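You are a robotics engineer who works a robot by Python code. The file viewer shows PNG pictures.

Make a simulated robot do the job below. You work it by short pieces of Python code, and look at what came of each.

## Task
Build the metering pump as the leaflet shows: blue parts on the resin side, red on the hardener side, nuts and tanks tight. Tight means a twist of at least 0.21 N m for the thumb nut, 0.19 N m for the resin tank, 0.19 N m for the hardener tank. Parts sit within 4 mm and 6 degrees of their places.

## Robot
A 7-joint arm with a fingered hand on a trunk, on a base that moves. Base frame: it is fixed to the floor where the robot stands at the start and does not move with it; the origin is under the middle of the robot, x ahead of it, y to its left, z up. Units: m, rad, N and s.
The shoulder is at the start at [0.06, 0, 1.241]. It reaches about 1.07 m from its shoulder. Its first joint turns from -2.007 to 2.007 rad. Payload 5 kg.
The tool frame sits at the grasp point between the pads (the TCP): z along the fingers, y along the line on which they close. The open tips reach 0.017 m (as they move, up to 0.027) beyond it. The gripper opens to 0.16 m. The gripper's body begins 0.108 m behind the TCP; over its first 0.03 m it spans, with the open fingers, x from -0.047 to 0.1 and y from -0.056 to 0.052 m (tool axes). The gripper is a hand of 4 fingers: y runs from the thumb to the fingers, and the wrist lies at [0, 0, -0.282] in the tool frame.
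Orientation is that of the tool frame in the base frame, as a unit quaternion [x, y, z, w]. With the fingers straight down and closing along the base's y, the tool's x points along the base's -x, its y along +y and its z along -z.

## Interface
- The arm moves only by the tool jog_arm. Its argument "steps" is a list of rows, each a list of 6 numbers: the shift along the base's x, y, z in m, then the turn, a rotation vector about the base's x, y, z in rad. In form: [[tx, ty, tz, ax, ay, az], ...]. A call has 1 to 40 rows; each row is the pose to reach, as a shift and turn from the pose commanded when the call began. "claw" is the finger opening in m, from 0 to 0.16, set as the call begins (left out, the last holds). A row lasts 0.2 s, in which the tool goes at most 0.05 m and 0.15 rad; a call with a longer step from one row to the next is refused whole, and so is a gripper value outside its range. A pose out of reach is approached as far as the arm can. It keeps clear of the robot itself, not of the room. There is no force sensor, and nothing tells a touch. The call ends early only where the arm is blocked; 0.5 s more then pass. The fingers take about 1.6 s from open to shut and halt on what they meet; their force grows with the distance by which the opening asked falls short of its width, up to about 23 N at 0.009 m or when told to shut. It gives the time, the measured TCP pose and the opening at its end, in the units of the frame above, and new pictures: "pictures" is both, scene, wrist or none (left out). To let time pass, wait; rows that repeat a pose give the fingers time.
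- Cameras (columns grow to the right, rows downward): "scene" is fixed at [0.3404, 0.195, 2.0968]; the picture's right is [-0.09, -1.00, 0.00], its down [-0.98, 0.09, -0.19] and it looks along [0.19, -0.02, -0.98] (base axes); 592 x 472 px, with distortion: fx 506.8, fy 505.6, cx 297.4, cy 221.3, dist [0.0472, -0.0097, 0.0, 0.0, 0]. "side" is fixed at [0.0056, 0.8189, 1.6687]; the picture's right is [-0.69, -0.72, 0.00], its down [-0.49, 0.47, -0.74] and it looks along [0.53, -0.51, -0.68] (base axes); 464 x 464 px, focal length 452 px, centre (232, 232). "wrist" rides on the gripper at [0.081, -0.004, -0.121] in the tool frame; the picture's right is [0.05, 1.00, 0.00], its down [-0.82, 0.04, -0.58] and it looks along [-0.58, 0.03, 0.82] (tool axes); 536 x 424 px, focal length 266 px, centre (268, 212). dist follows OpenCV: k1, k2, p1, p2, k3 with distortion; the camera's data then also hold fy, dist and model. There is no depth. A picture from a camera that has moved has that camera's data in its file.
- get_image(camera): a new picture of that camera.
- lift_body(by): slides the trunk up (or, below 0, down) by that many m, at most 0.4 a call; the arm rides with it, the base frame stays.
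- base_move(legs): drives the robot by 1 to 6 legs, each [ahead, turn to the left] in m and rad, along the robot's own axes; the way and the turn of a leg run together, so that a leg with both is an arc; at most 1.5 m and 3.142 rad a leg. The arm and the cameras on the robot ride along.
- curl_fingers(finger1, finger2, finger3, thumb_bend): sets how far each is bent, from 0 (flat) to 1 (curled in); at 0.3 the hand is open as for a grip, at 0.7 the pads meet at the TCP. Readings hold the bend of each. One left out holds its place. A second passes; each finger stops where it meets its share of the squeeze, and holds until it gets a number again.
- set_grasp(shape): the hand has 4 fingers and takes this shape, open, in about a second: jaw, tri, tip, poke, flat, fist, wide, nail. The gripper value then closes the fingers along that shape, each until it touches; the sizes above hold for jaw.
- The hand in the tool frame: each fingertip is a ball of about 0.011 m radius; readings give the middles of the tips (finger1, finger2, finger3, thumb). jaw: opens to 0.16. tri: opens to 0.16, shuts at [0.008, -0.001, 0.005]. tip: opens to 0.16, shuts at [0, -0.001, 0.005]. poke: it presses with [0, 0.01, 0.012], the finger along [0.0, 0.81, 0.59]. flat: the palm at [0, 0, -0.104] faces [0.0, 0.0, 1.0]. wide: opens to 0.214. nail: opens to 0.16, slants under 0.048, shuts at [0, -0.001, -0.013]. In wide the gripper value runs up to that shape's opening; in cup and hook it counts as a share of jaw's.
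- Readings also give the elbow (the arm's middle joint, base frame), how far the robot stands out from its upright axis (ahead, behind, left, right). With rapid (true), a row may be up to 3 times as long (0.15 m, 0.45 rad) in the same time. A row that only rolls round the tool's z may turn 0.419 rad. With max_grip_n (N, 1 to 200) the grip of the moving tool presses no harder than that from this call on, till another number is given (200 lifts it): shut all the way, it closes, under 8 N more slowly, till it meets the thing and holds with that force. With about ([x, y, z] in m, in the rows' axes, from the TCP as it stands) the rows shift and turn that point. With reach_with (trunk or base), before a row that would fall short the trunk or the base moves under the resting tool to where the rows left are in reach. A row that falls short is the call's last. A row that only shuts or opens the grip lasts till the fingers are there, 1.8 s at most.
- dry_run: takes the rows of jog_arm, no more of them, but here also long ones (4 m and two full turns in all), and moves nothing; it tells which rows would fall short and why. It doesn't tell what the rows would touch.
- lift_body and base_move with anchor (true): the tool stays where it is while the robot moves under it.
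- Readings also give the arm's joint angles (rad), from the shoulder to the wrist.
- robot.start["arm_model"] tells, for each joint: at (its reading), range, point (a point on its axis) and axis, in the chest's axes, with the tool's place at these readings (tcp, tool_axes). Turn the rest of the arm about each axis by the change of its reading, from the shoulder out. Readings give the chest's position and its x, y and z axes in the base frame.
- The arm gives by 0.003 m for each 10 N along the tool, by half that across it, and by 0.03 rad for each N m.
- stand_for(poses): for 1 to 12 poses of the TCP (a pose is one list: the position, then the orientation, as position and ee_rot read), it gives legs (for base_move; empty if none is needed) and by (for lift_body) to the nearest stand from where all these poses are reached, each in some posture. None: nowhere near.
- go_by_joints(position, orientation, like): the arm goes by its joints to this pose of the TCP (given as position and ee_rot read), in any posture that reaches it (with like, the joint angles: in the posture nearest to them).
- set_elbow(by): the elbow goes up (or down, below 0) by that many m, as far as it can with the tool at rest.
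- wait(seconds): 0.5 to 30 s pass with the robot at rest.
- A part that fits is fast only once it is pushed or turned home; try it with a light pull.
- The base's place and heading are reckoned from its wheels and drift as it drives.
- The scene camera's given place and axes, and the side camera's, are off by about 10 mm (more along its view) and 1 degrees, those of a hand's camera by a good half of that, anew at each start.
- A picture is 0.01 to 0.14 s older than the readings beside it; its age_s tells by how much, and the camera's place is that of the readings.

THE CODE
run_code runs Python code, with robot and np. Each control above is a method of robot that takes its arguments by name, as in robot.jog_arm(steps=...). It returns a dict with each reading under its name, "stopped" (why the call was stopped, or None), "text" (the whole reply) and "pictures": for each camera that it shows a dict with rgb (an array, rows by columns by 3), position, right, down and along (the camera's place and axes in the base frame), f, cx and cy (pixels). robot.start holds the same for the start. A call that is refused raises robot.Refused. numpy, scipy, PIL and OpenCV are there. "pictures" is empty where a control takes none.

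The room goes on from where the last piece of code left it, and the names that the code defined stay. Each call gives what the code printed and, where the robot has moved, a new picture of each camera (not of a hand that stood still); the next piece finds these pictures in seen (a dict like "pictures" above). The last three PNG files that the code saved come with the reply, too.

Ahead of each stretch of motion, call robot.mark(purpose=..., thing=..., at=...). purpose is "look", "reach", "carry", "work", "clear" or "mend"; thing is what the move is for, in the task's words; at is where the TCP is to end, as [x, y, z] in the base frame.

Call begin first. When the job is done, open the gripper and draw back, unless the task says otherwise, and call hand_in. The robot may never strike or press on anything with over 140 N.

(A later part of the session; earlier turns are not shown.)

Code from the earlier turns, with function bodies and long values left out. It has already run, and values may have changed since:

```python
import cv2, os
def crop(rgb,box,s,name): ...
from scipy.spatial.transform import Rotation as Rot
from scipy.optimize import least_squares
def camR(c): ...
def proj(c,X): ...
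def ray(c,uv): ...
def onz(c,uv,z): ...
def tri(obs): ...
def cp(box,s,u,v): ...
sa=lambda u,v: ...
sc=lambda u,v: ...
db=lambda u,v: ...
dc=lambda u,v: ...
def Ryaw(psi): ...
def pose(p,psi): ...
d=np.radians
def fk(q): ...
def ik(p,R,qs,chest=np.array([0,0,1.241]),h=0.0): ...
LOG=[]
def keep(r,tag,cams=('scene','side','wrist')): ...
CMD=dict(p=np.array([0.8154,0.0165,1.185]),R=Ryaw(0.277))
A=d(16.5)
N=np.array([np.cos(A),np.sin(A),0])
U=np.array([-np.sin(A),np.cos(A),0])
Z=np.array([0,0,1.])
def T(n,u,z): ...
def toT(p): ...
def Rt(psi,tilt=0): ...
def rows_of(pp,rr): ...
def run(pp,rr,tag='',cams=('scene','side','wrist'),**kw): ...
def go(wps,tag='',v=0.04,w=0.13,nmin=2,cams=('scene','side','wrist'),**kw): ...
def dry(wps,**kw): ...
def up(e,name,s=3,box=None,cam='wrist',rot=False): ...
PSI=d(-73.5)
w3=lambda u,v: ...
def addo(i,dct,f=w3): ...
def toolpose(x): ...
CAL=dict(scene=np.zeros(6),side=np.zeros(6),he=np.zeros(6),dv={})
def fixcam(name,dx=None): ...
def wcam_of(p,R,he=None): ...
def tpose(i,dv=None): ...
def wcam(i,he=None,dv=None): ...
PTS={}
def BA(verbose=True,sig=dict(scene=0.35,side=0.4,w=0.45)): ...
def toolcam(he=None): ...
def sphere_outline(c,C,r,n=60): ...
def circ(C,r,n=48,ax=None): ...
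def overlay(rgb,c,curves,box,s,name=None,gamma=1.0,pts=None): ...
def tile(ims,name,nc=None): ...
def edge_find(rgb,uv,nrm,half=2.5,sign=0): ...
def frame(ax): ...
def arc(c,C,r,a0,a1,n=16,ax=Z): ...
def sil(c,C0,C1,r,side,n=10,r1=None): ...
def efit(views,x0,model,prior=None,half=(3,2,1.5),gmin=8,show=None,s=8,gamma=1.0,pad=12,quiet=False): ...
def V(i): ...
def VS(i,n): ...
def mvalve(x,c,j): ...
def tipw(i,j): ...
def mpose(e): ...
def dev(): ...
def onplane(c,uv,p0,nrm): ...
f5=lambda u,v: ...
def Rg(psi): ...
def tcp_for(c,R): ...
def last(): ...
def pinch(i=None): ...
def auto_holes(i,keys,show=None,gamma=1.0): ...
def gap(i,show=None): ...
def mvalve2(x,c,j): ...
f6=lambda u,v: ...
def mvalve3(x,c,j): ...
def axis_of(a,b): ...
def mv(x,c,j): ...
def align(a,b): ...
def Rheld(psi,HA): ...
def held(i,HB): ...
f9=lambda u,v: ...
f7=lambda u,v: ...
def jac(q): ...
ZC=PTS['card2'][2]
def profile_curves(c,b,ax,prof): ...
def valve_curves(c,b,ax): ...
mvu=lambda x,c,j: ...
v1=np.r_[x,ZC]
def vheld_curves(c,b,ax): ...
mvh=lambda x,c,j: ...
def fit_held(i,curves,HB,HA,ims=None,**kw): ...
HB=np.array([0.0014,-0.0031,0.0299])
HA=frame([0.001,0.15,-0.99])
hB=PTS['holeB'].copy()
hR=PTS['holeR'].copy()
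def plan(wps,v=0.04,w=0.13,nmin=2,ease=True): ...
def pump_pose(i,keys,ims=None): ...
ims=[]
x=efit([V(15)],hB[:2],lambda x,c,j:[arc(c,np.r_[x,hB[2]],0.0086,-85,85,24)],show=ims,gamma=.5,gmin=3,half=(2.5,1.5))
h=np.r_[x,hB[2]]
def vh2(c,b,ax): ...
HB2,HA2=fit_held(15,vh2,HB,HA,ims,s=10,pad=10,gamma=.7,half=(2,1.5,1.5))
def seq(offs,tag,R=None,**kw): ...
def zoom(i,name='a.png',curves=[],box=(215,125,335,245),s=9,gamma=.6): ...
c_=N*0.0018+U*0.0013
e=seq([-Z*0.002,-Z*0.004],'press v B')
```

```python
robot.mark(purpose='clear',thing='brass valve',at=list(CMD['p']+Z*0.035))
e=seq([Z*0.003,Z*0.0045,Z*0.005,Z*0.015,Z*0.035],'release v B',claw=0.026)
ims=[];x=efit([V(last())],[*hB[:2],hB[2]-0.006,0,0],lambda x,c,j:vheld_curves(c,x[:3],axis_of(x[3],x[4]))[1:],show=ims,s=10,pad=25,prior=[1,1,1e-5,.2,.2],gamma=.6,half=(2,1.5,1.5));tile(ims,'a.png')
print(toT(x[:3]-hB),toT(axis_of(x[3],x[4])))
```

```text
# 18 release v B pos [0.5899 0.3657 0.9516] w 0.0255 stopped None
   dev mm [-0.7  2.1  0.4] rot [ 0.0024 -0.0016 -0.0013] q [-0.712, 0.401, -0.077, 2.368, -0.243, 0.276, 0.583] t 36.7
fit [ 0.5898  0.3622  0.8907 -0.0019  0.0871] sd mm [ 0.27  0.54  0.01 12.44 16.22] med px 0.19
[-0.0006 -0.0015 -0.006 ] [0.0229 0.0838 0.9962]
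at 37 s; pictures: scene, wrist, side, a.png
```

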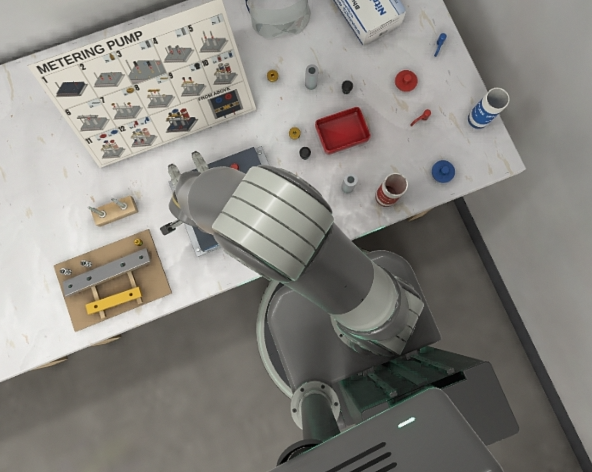

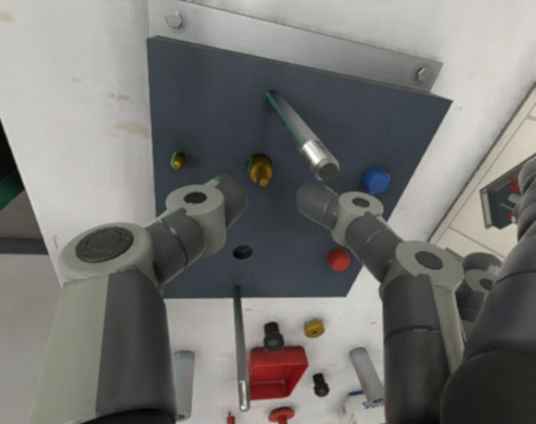

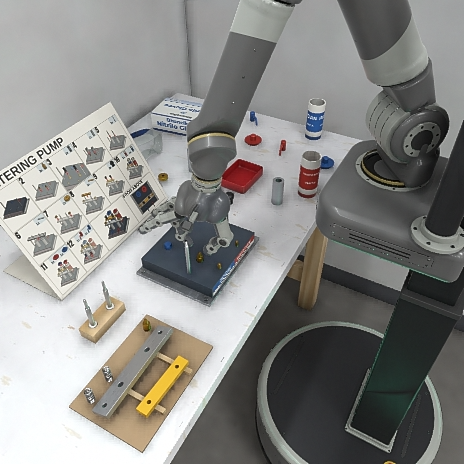

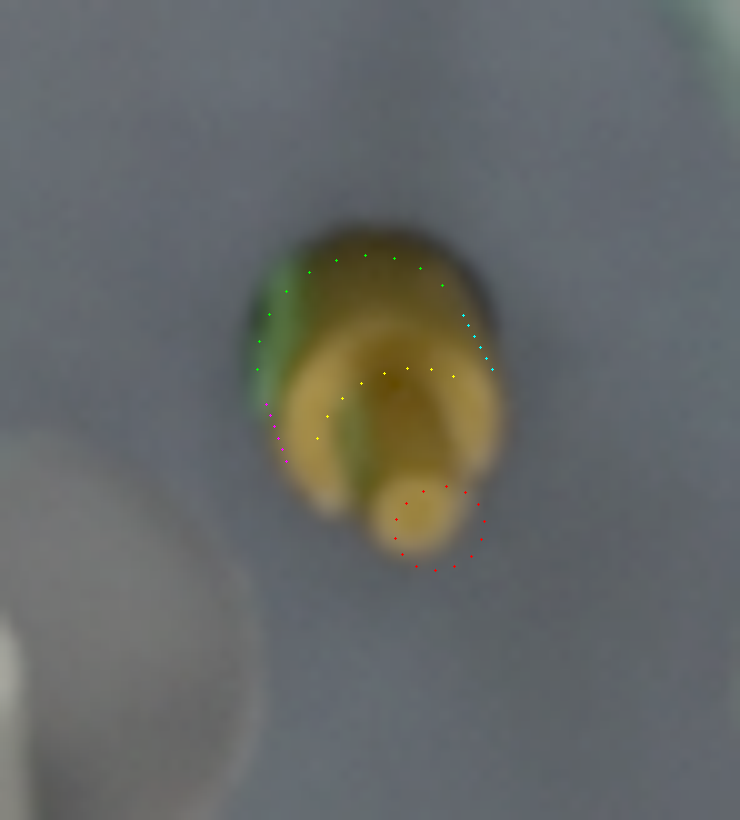

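```python
PM=dict(ox=(hB[0]+hR[0])/2,oy=(hB[1]+hR[1])/2,oz=hB[2],yaw=np.arctan2(*(hB-hR)[1::-1])-np.pi/2,nf=-0.0697,nb=0.1243,w=0.1037,hs=0.042,rs=0.0878,rr=0.0033,rt=0.004,rh=0.1008,sn=0.090,ss=0.042,sr=0.0095,sh=0.0095,nn=-0.0532,ns=0.0418)
def PW(n,u,h,m=None):
    m=m or PM;a=m['yaw'];return np.array([m['ox']+n*np.cos(a)-u*np.sin(a),m['oy']+n*np.sin(a)+u*np.cos(a),m['oz']+h])
def line(a,b,n): return np.linspace(a,b,n)
def pump_curves(c,m=None,skip=()):
    m=m or PM;W=lambda *a:PW(*a,m);L={}
    L['front']=line(W(m['nf'],m['w']-.004,0),W(m['nf'],-m['w']+.004,0),40)
    L['back']=line(W(m['nb'],m['w']-.004,0),W(m['nb'],-m['w']+.004,0),40)
    L['left']=line(W(m['nf']+.004,m['w'],0),W(m['nb']-.004,m['w'],0),30)
    L['right']=line(W(m['nf']+.004,-m['w'],0),W(m['nb']-.004,-m['w'],0),30)
    for s,k in((1,'B'),(-1,'R')):
        for sd in(1,-1):
            L['rod%s%d'%(k,sd)]=sil(c,W(0,s*m['rs'],0.025),W(0,s*m['rs'],0.078),m['rr'],sd,10)
            L['thr%s%d'%(k,sd)]=sil(c,W(0,s*m['rs'],0.086),W(0,s*m['rs'],0.097),m['rt'],sd,5)
        L['hole'+k]=arc(c,W(0,s*m['hs'],0),0.0086,0,345,24)
        L['stud'+k]=np.vstack([arc(c,W(m['sn'],s*m['ss'],0),m['sr'],-70,70,10)])
        L['stut'+k]=np.vstack([arc(c,W(m['sn'],s*m['ss'],m['sh']-0.001),m['sr']-0.0003,110,250,10)])
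        L['nip'+k]=arc(c,W(m['nn'],s*m['ns'],0.0135),0.0021,0,330,10)
    return {k:v for k,v in L.items() if not any(k.startswith(s) for s in skip)}
def handmask(i):
    """pixels hidden by the fingers, from a rough capsule model"""
    ft=np.array(LOG[i]['r']['fingertips']);c=toolcam();M=np.zeros((424,536),np.uint8)
    chains=[]
    for j in range(3):
        x,y,z=ft[j]
        if y>0.11: ch=[(x,y,z),(x,y-.017,z-.017),(x,0.085,-0.06),(x,0.04,-0.115)]
        else:
            t=np.clip((y-0.02)/0.07,-.2,1.1);ch=[(x,y,z),(x,y+0.018-0.022*t,-0.0105-0.007*t),(x,0.056+0.015*t,-0.049-0.006*t),(x,0.035,-0.11)]
        chains.append((ch,[.0125,.017,.019,.019]))
    x,y,z=ft[3];t=np.clip((-y-0.025)/0.068,-.3,1.1)
    chains.append(([(x,y,z),(x,y-0.011+0.019*t,-0.016),(x,-0.0594-0.009*t,-0.05-0.004*t),(x,-0.04,-0.11)],[.015,.019,.023,.022]))
    for ch,rs in chains:
        ch=np.array(ch)
        for a in range(3):
            for s in np.linspace(0,1,8):
                C=ch[a]*(1-s)+ch[a+1]*s;r=rs[a]*(1-s)+rs[a+1]*s
                o=sphere_outline(c,C,r,24)
                if ((o-c['position'])@c['along']).min()<0.01: continue
                cv2.fillConvexPoly(M,cv2.convexHull(np.clip(proj(c,o),-2000,2000).astype(np.int32)),1)
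    return M
def collect(i,c,curves,h,extra=None,gmin=7):
    x=LOG[i]
    if 'mask' not in x: x['mask']=handmask(i)
    M=x['mask'] if extra is None else (x['mask']|extra)
    uvs=[];ns=[];X=[]
    for cv in curves.values():
        uv=proj(c,cv);t=np.gradient(uv,axis=0);t/=np.linalg.norm(t,axis=1)[:,None]+1e-12;uvs.append(uv);ns.append(np.c_[t[:,1],-t[:,0]]);X.append(cv)
    uv=np.vstack(uvs);nr=np.vstack(ns);X=np.vstack(X)
    ok=(uv[:,0]>4)&(uv[:,0]<531)&(uv[:,1]>4)&(uv[:,1]<419)&((X-c['position'])@c['along']>0.02)
    uv=np.clip(uv,0,[535,423]);ok&=M[uv[:,1].astype(int),uv[:,0].astype(int)]==0
    ep,g=edge_find(x['pics']['wrist']['rgb'],uv,nr,h);return ep,nr,(ok&(g>gmin))*1.0
def pump_fit(views,free,skips,show=None,half=(3,2,1.5),sig=(0.0008,0.002),he=False):
    x=np.r_[[PM[k] for k in free],CAL['he'] if he else [],np.concatenate([CAL['dv'].get(i,np.zeros(6)) for i in views])];nf=len(free);o=nf+6*he;he0=CAL['he'].copy()
    def un(x):
        m=dict(PM);m.update(zip(free,x[:nf]));return m,[wcam(i,x[nf:o] if he else None,x[o+6*j:o+6*j+6]) for j,i in enumerate(views)]
    for h in half:
        m,cs=un(x);tg=[collect(i,c,pump_curves(c,m,skips.get(i,())),h) for i,c in zip(views,cs)]
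        def f(x):
            m,cs=un(x);res=[]
            for i,c,(ep,nr,w) in zip(views,cs,tg):
                r=((proj(c,np.vstack(list(pump_curves(c,m,skips.get(i,())).values())))-ep)*nr).sum(1)*w/0.3
                res.append(np.sign(r)*np.sqrt(np.log1p(r*r))*0.6)
            res.append(x[o:]/np.tile(np.r_[[sig[0]]*3,[sig[1]]*3],len(views)))
            if he: res.append((x[nf:o]-he0)/np.r_[.0005,.0005,.002,.0017,.0015,.0015])
            return np.concatenate(res)
        so=least_squares(f,x,x_scale=0.001,max_nfev=25);x=so.x
    m,cs=un(x);PM.update(m)
    if he: CAL['he']=x[nf:o].copy()
    for j,i in enumerate(views):
        CAL['dv'][i]=x[o+6*j:o+6*j+6].copy();ep,nr,w=tg[j];cv=pump_curves(cs[j],m,skips.get(i,()));X=np.vstack(list(cv.values()));r=((proj(cs[j],X)-ep)*nr).sum(1)
        print('loc',i,'dv',(1000*CAL['dv'][i]).round(1),'n',int(w.sum()),'med',np.median(np.abs(r[w>0])).round(2))
        if show is not None: show.append(overlay(LOG[i]['pics']['wrist']['rgb'],cs[j],[X[w>0]],(100,0,536,424),2,gamma=.7))
import time;t0=time.time();ims=[]
sk={15:('holeB',),16:('holeB',),17:('holeB',),18:('holeB',)}
pump_fit([3,4,9,15,16,18],['ox','oy','oz','yaw','nf','nb','w','hs','rs','rr','rt','sn','ss','sr','sh','nn','ns'],sk,ims)
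print({k:round(float(v),4) for k,v in PM.items()},time.time()-t0);tile([ims[0],ims[2],ims[4],ims[5]],'a.png',2)
```

```text
loc 3 dv [ 0.   0.2  1.1 -1.5  0.6 -1.1] n 274 med 0.1
loc 4 dv [ 0.1  0.7 -0.5 -0.3  1.6  1.2] n 157 med 0.24
loc 9 dv [ 0.   0.5 -0.6 -0.4  1.6 -0.5] n 189 med 0.1
loc 15 dv [-0.3 -1.1  0.2 -1.1  0.3  0.7] n 171 med 0.1
loc 16 dv [ 0.   0.2 -0.1 -0.4  1.  -0.5] n 171 med 0.13
loc 18 dv [ 0.1 -0.5 -0.1  0.8  0.1  0.8] n 191 med 0.1
{'ox': 0.6028, 'oy': 0.3227, 'oz': 0.8952, 'yaw': 0.2975, 'nf': -0.0702, 'nb': 0.1255, 'w': 0.1057, 'hs': 0.0424, 'rs': 0.089, 'rr': 0.0037, 'rt': 0.0037, 'rh': 0.1008, 'sn': 0.0907, 'ss': 0.0427, 'sr': 0.0088, 'sh': 0.0124, 'nn': -0.0537, 'ns': 0.0422} 56.64095854759216
at 37 s; pictures: a.png
```

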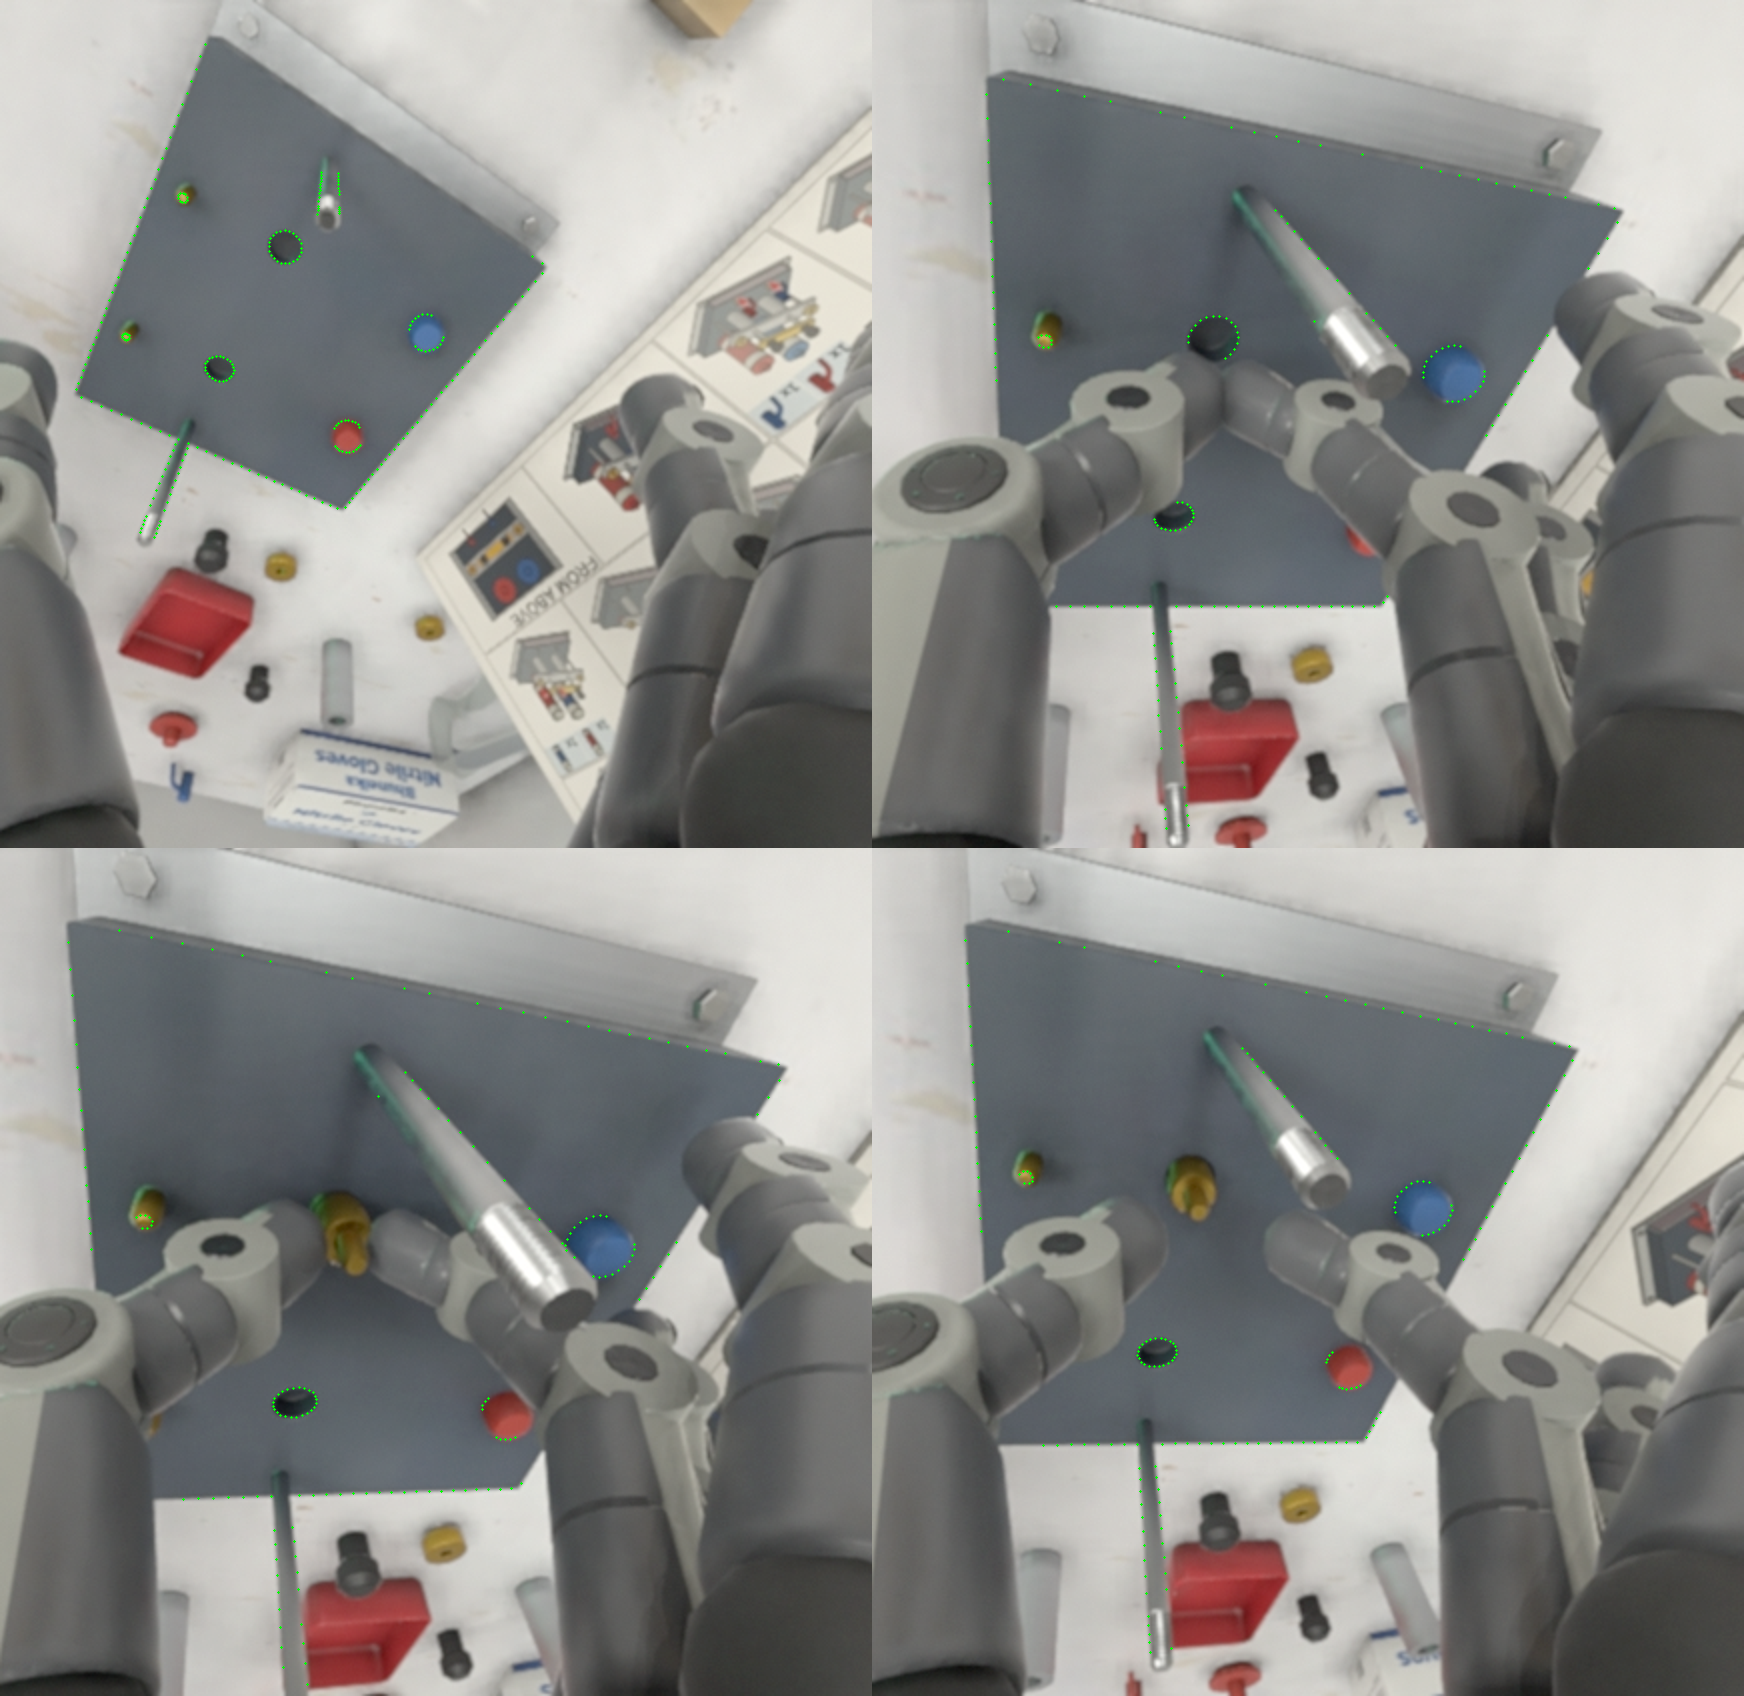

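```python
k_=0.042/0.0424
for k in['nf','nb','w','hs','rs','sn','ss','nn','ns']: PM[k]*=k_
PM['oz']=0.8966;PM['rs']=0.088
ims=[];pump_fit([3,9,15,16,18],['ox','oy','oz','yaw','rs','rr','rt'],sk,None,half=(2,1.5))
print({k:round(float(v),4) for k,v in PM.items()})
hB=PW(0,PM['hs'],0);hR=PW(0,-PM['hs'],0);print(hB,PTS['holeB'],hR,PTS['holeR'])
SKIP=['holeB']
def locate(i=None,skip=None,show=None,**kw):
    i=last() if i is None else i
    pump_fit([i],[],{i:tuple(SKIP if skip is None else skip)},show,**kw)
def toP(p): 
    a=PM['yaw'];q=np.array(p)-PW(0,0,0);return np.array([q[0]*np.cos(a)+q[1]*np.sin(a),-q[0]*np.sin(a)+q[1]*np.cos(a),q[2]])
c=wcam(18);zoom(18,'a.png',vheld_curves(c,hB-Z*0.006,Z)+[circ(hB,0.0085)],box=(235,140,290,200),s=14)
```

```text
loc 3 dv [-0.   0.2  0.1 -1.2  0.8 -1.1] n 274 med 0.1
loc 9 dv [ 0.1  0.7 -0.6 -0.4  1.6 -0.4] n 189 med 0.11
loc 15 dv [-0.2 -0.9  0.4 -1.   0.1  0.9] n 179 med 0.11
loc 16 dv [ 0.1  0.3  0.2 -0.3  1.1 -0.3] n 171 med 0.12
loc 18 dv [ 0.1 -0.4 -0.1  0.9  0.2  0.9] n 193 med 0.11
{'ox': 0.6021, 'oy': 0.3239, 'oz': 0.8967, 'yaw': 0.2975, 'nf': -0.0695, 'nb': 0.1243, 'w': 0.1047, 'hs': 0.042, 'rs': 0.0882, 'rr': 0.0036, 'rt': 0.0036, 'rh': 0.1008, 'sn': 0.0898, 'ss': 0.0423, 'sr': 0.0088, 'sh': 0.0124, 'nn': -0.0532, 'ns': 0.0418}
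[0.5898 0.3641 0.8967] [0.5899 0.3638 0.8967] [0.6145 0.2837 0.8967] [0.6145 0.2835 0.8966]
at 37 s; pictures: a.png
```

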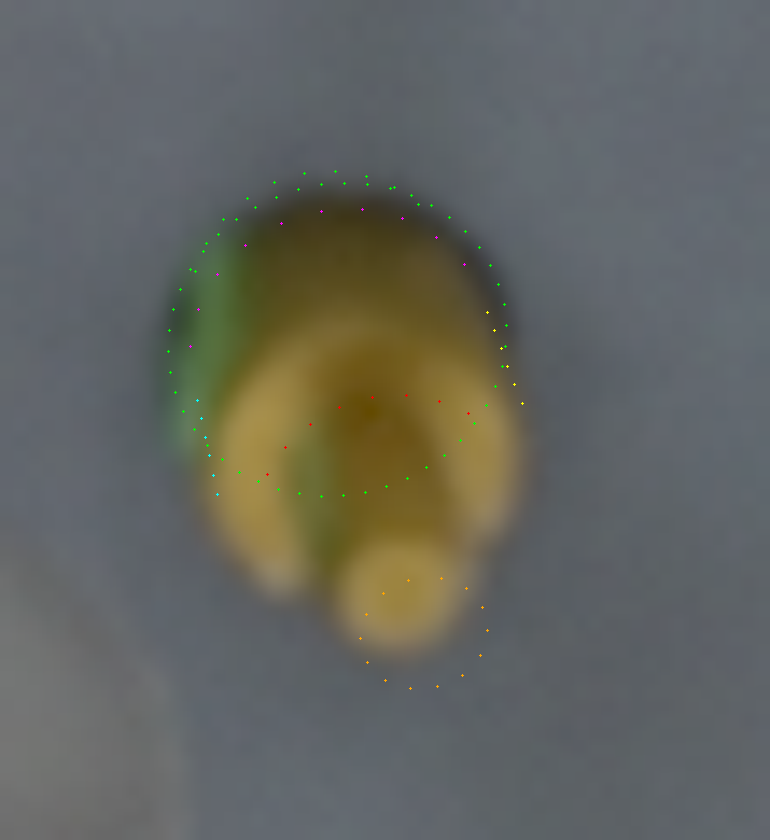

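```python
locate(17)
ims=[]
for i in(16,17,18):
    rgb,c=V(i);top=hB+Z*0.029
    x=efit([(rgb,c)],[*(top[:2]+(0.0015*U[:2] if i==18 else 0))],lambda x,c,j:[arc(c,np.r_[x,top[2]],0.0029,0,330,14)],show=ims,s=12,pad=25,gamma=.7,half=(3,2,1.5))
    print(i,toP(np.r_[x,top[2]]))
rgb,c=VS(18,'side');uv=proj(c,hB+Z*0.012)
ims.append(overlay(rgb,c,[circ(hB,0.0085,16),circ(hB+Z*0.029,0.003,8),circ(hB+Z*0.017,0.0075,16)],(uv[0]-18,uv[1]-18,uv[0]+18,uv[1]+18),20))
uv=proj(c,v1+Z*0.017)
ims.append(overlay(rgb,c,[circ(v1,0.007,16),circ(v1+Z*0.035,0.003,8),circ(v1+Z*0.023,0.0075,16)],(uv[0]-18,uv[1]-18,uv[0]+18,uv[1]+18),20))
tile(ims[:3],'a.png');tile(ims[3:],'b.png')
```

```text
loc 17 dv [ 0.3 -0.2 -0.3  0.4  0.9 -0.8] n 170 med 0.12
fit [0.5901 0.3655] sd mm [0.1 0.1] med px 0.13
16 [0.0007 0.0433 0.029 ]
fit [0.5902 0.3632] sd mm [0.14 0.24] med px 0.02
17 [0.0001 0.0411 0.029 ]
fit [0.5882 0.3656] sd mm [0.16 0.15] med px 0.54
18 [-0.0011  0.044   0.029 ]
at 37 s; pictures: b.png
```

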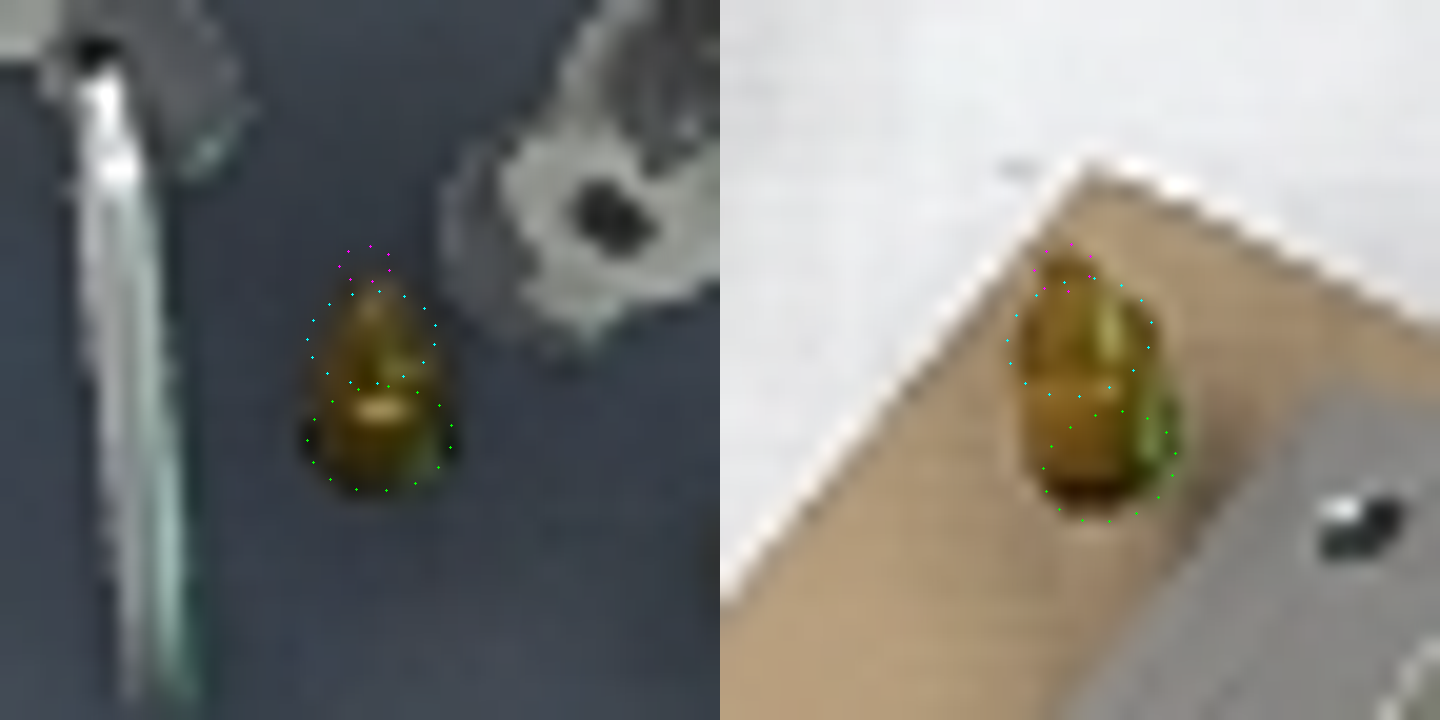

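```python
PC=np.array([0,0.001,0.0072]);TILT=d(-5)
R=Rg(A+d(2));g=tcp_for(v1+Z*0.0205,R)
robot.mark(purpose='reach',thing='brass valve',at=list(g))
p0=CMD['p'].copy()
e=go([(p0+Z*0.06,None),(p0+Z*0.085+U*0.04,None),(T(0.665,0.35,1.01),Rg(d(0))),(g+Z*0.07,R),(g+Z*0.02,R)],'over v1')
print(toT(pinch()-v1),dev(),e['r']['fingertips'])
ims=[];x=efit([V(last())],v1[:2],mvu,show=ims,s=8,pad=45,gamma=.7,half=(3,2,1.5));tile(ims,'a.png');print(toT(np.r_[x,ZC]-v1),gap(last()))
```

```text
# 19 over v1 pos [0.5407 0.5568 0.9075] w 0.0254 stopped None
   dev mm [-1.1  1.3 -1.4] rot [0.0016 0.0021 0.0029] q [-0.616, 0.754, 0.3, 1.861, -0.44, 0.583, -0.681] t 40.8
[-0.0001  0.0019  0.0389] [-0.0007  0.0018 -0.0016] [[0.0305, 0.1239, -0.0141], [-0.0003, 0.0228, 0.0073], [-0.0304, 0.125, -0.0154], [0.0006, -0.0265, 0.004]]
fit [0.5414 0.5576] sd mm [0.11 0.08] med px 0.42
[0.0002 0.0005 0.    ] [-0.0147  0.0136]
at 41 s; pictures: scene, wrist, side, a.png
```

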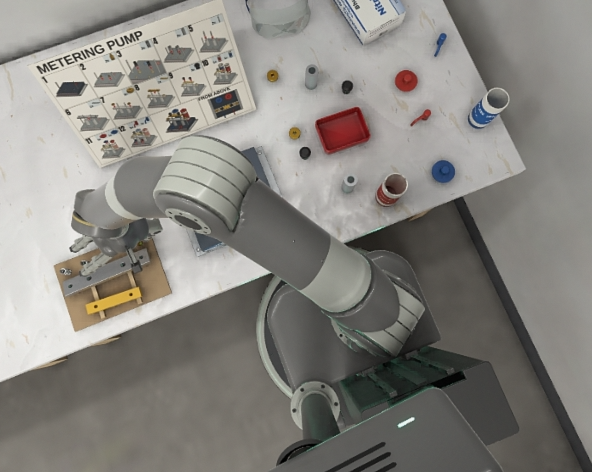

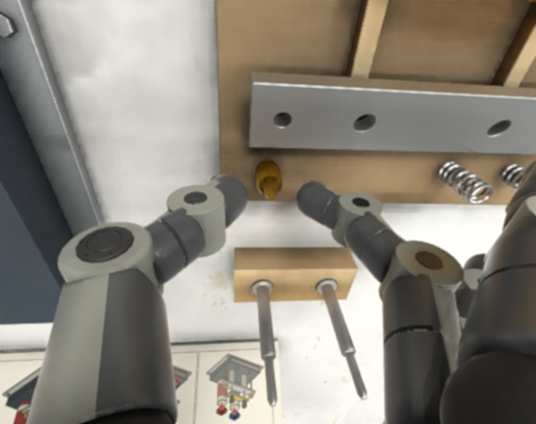

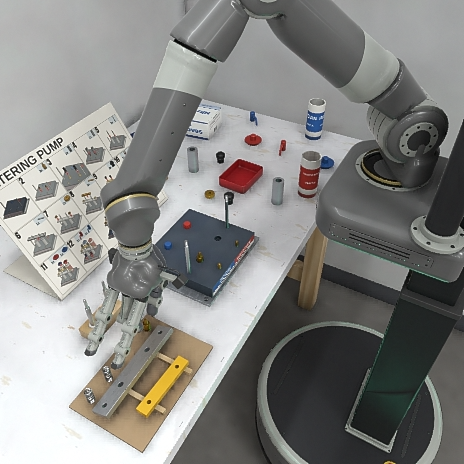

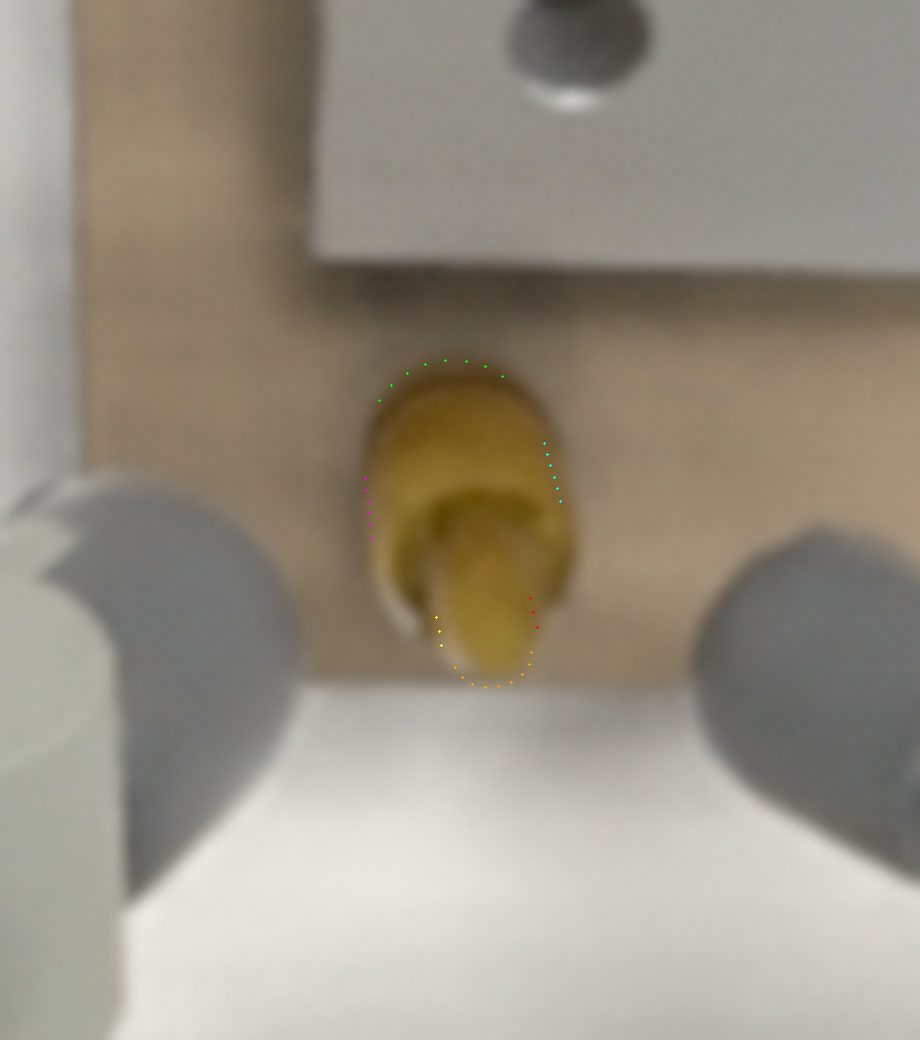

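```python
v1=np.r_[x,ZC]+U*0.0003
e=go([(CMD['p']+(v1+Z*0.0205-pinch()),None)],'at v1',v=0.008,claw=0.022,cams=('wrist',))
print(toT(pinch()-v1),dev(),e['r']['fingertips'],gap(last()))
e=seq([np.zeros(3)],'grip v1',claw=0.005,max_grip_n=15,cams=('wrist',))
print(toT(pinch()-v1),dev(),e['r']['fingertips'],gap(last()))
robot.mark(purpose='carry',thing='brass valve',at=list(hR+Z*0.02))
if e['r']['width']<0.0145:
    e=seq([Z*0.003,Z*0.008,Z*0.016],'lift v1')
    print(toT(pinch()-v1),dev(),e['r']['fingertips'],gap(last()))
tile([zoom(i,None,box=(235,150,310,235),s=8) for i in range(20,last()+1)],'a.png')
```

```text
# 20 at v1 pos [0.5415 0.5557 0.8909] w 0.0212 stopped None
   dev mm [-1.   1.1  0.4] rot [0.0012 0.0042 0.001 ] q [-0.627, 0.787, 0.286, 1.857, -0.443, 0.548, -0.663] t 41.8
[-0.0006 -0.0005  0.0218] [-0.0011  0.0011 -0.0003] [[0.0303, 0.1228, -0.0132], [-0.0006, 0.0208, 0.0076], [-0.0298, 0.1226, -0.012], [-0.0007, -0.0235, 0.0037]] [-0.0109  0.0102]
# 21 grip v1 pos [0.5396 0.5565 0.8892] w 0.013 stopped None
   dev mm [-2.9  1.9 -1.3] rot [0.0012 0.0042 0.001 ] q [-0.627, 0.789, 0.286, 1.857, -0.443, 0.546, -0.663] t 42.7
[-0.0015  0.0002  0.0214] [-0.0022  0.0016 -0.0007] [[0.0291, 0.1196, -0.0106], [-0.0006, 0.0146, 0.0067], [-0.0299, 0.1191, -0.011], [0.0, -0.0193, 0.0035]] [-0.0067  0.0058]
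# 22 lift v1 pos [0.5421 0.5536 0.9052] w 0.0126 stopped None
   dev mm [-0.4 -1.  -1.3] rot [ 0.0015  0.0023 -0.0011] q [-0.616, 0.756, 0.298, 1.868, -0.442, 0.572, -0.677] t 43.8
[-0.0009 -0.0027  0.0368] [-0.0008 -0.0011 -0.0014] [[0.0301, 0.0987, 0.0032], [-0.0006, 0.0146, 0.0067], [-0.03, 0.0987, 0.0025], [0.0, -0.0193, 0.0035]] [-0.0066  0.0053]
at 44 s; pictures: scene, wrist, side, a.png
```

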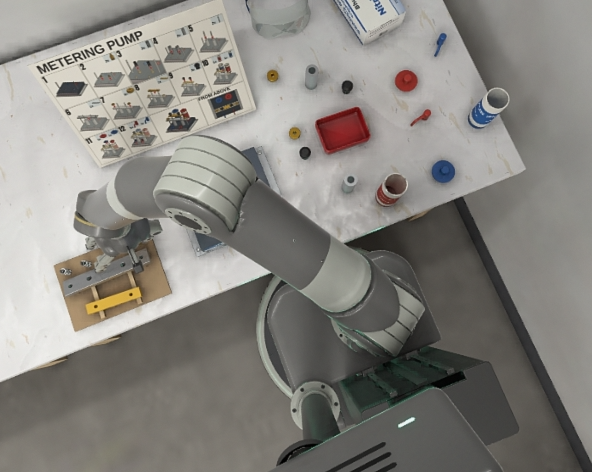

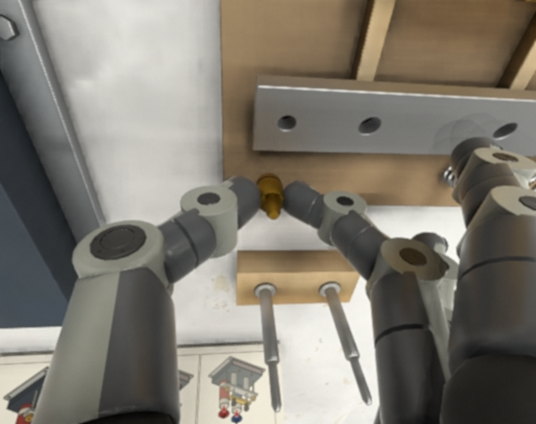

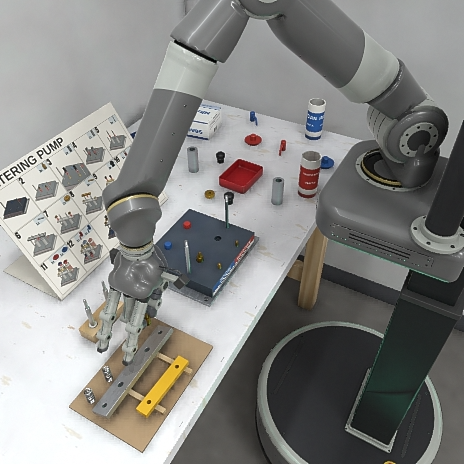

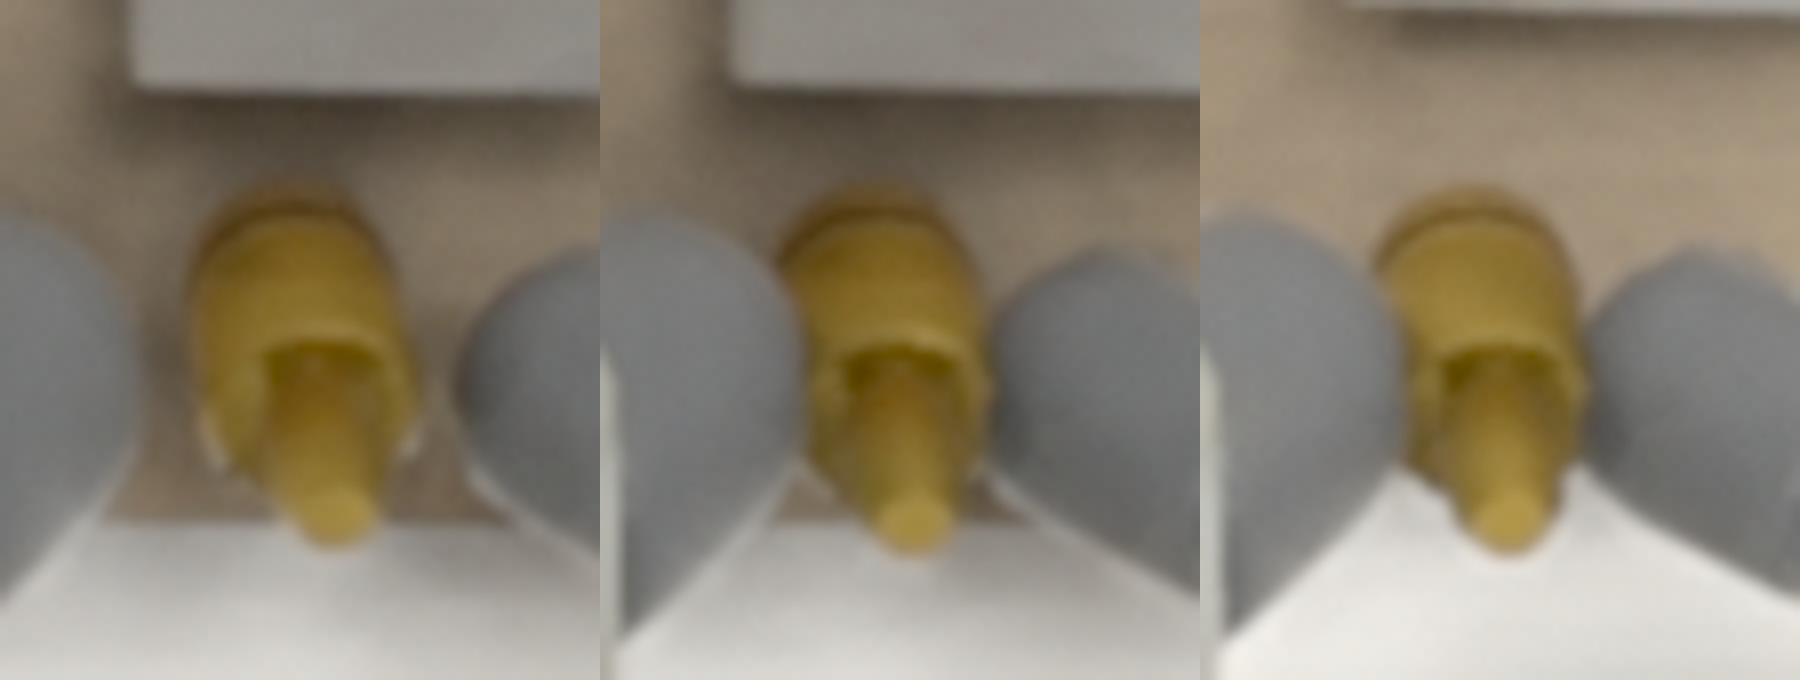

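```python
def vh3(c,b,ax):
    m=b+ax*0.0068
    return [arc(c,b+ax*.0005,0.0068,-60,60,10,ax),arc(c,m,0.0075,-60,60,10,ax),sil(c,m+ax*.002,m+ax*0.010,0.0075,-1,5),arc(c,b+ax*.0345,0.0032,95,265,10,ax),sil(c,b+ax*.030,b+ax*0.033,.0035,1,3),sil(c,b+ax*.030,b+ax*0.033,.0035,-1,3)]
ims=[]
x=efit([V(20)],[*v1,0,0],lambda x,c,j:vh3(c,x[:3],axis_of(x[3],x[4])),show=ims,s=10,pad=10,prior=[1,1,1e-5,.2,.2],gamma=.7,half=(2,1.5,1.5));print(toT(x[:3]),toT(axis_of(x[3],x[4])))
p,Rm=tpose(20);HB=Rm.inv().apply(x[:3]-p);HA=Rm.inv().apply(axis_of(x[3],x[4]));print(HB,HA)
HB[2]-=0.0002;HB[1]-=0.001
HB,HA=fit_held(22,vh3,HB,HA,ims,s=10,pad=10,gamma=.7,half=(2,1.5,1.5));print(HB,HA)
tile(ims,'b.png')
R=Rheld(PSI,HA);g=hR-R.apply(HB)
p0=CMD['p'].copy()
wp=[(p0+Z*0.05,None),(T(0.665,0.31,1.04),Rheld(d(-30),HA)),(g+Z*0.125+U*0.10,R),(g+Z*0.09,R),(g+Z*0.007,R)]
e=go(wp,'valve over holeR')
SKIP=['holeB'];locate(skip=['holeB','holeR'])
p,Rm=tpose(last());print(toP(held(last(),HB)),toP(hR),e['r']['width'])
zoom(last(),'a.png',vh3(wcam(last()),held(last(),HB),Rm.apply(HA))+[circ(hR,0.0085)],box=(230,140,315,230),s=12)
```

```text
fit [ 0.542   0.5583  0.8613 -0.014  -0.0489] sd mm [ 0.18  0.26  0.01 10.09  9.09] med px 0.27
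[0.6783 0.3814 0.8613] [-0.0272 -0.0428  0.9987]
[-0.0015 -0.0003  0.029 ] [ 0.0316  0.0472 -0.9984]
fit [-0.0012 -0.0025  0.0288  0.01    0.0768] sd mm [0.11 0.15 0.01 5.6  6.99] med px 0.23
[-0.0012 -0.0025  0.0288] [ 0.01    0.0765 -0.997 ]
# 23 valve over holeR pos [0.6133 0.2854 0.9332] w 0.0125 stopped None
   dev mm [-1.2  0.8  0.6] rot [-0.0015  0.0034 -0.001 ] q [-0.475, 0.419, -0.063, 2.424, -0.038, 0.262, 0.318] t 48.4
loc 23 dv [ 0.9 -0.  -0.1  0.1  1.7  0.1] n 128 med 0.14
[ 0.     -0.0412  0.007 ] [-0.    -0.042  0.   ] 0.0125
at 48 s; pictures: scene, wrist, side, b.png, a.png
```

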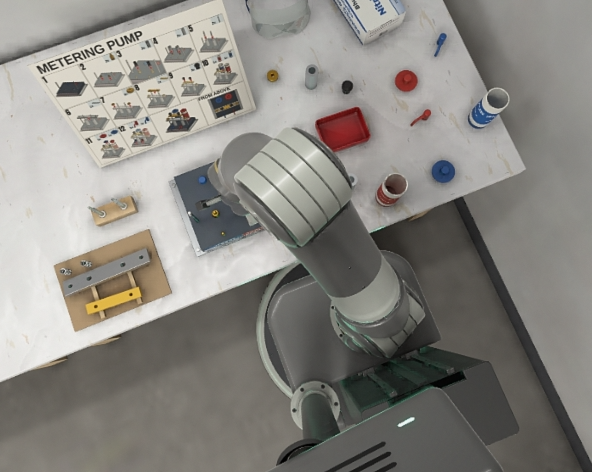

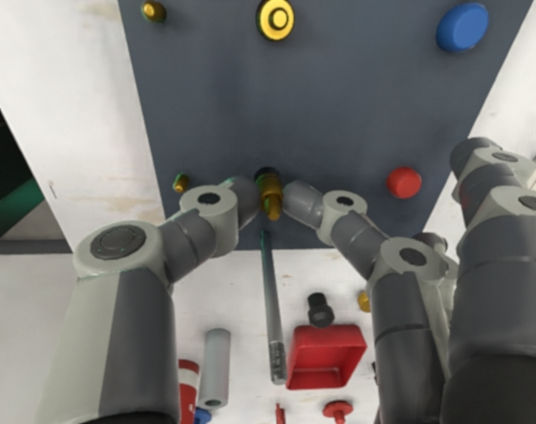

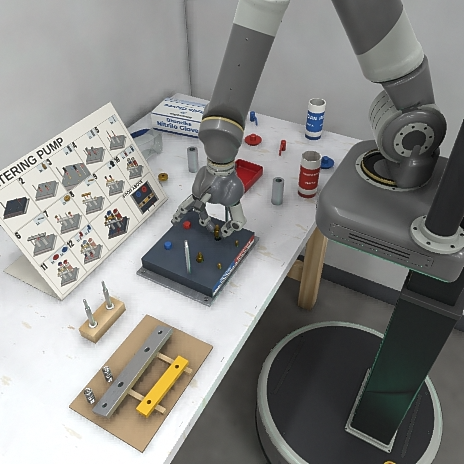

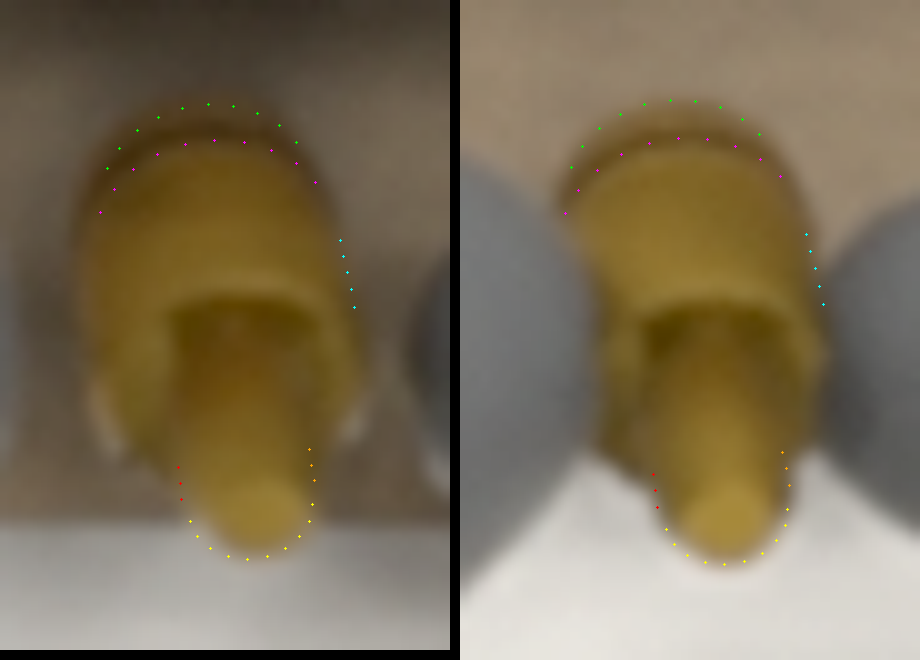

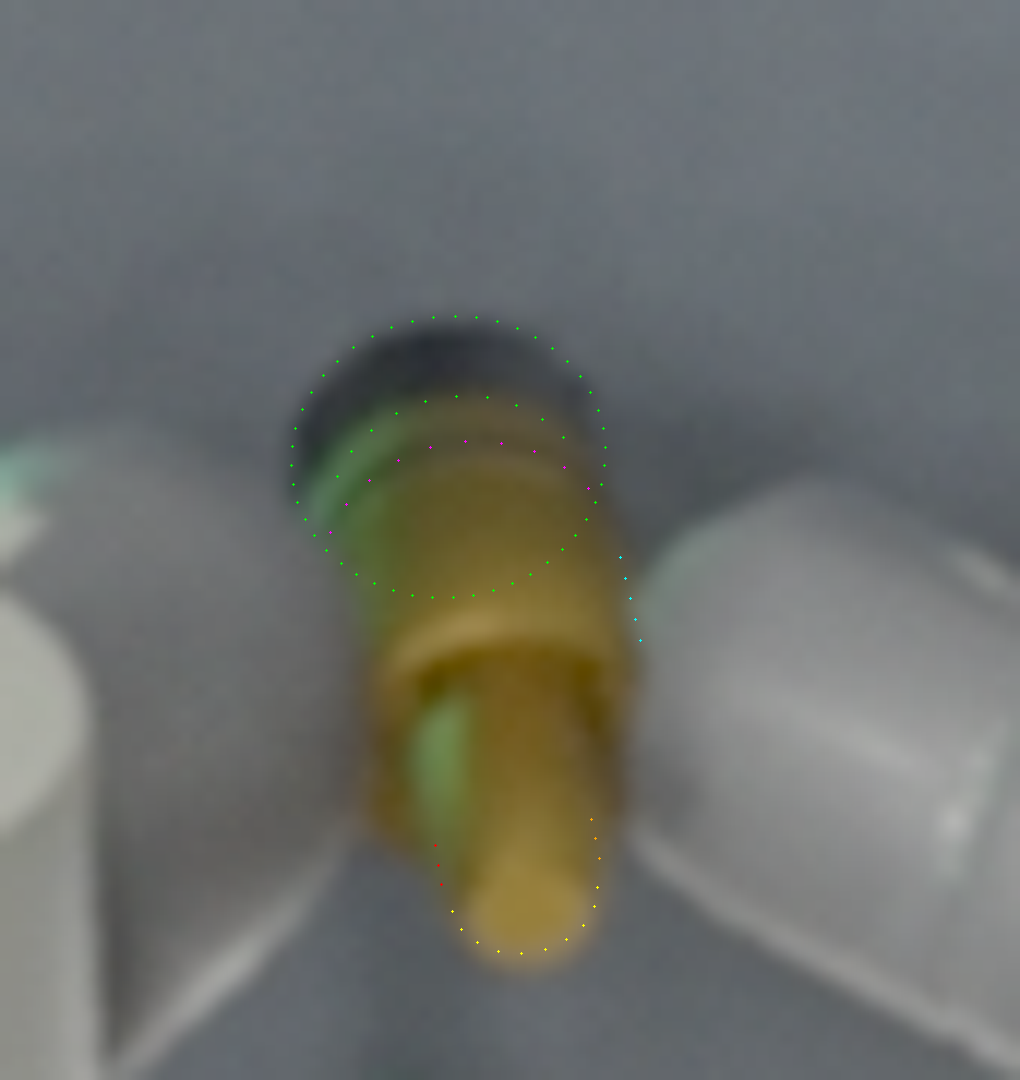

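```python
c_=-U*0.0008
e=seq([c_-Z*0.002,c_-Z*0.006,c_-Z*0.011,c_-Z*0.0155],'insert v R')
SKIP=['holeB','holeR'];locate()
print(toP(held(last(),HB)),dev(),e['r']['fingertips'])
zoom(last(),curves=[circ(hR,0.0085)],box=(230,140,315,230))
```

```text
# 24 insert v R pos [0.6143 0.2856 0.9195] w 0.0128 stopped None
   dev mm [-0.4  1.8  2.4] rot [-0.0015  0.0034 -0.001 ] q [-0.471, 0.459, -0.059, 2.423, -0.026, 0.218, 0.326] t 49.5
loc 24 dv [-0.   0.1 -0.   0.9  1.4 -1.4] n 107 med 0.17
[-0.0006 -0.0414 -0.0057] [-0.0008  0.0012  0.0028] [[0.0301, 0.0987, 0.0032], [-0.0006, 0.0146, 0.0067], [-0.03, 0.0987, 0.0025], [0.0008, -0.0181, 0.003]]
at 50 s; pictures: scene, wrist, side, a.png
```

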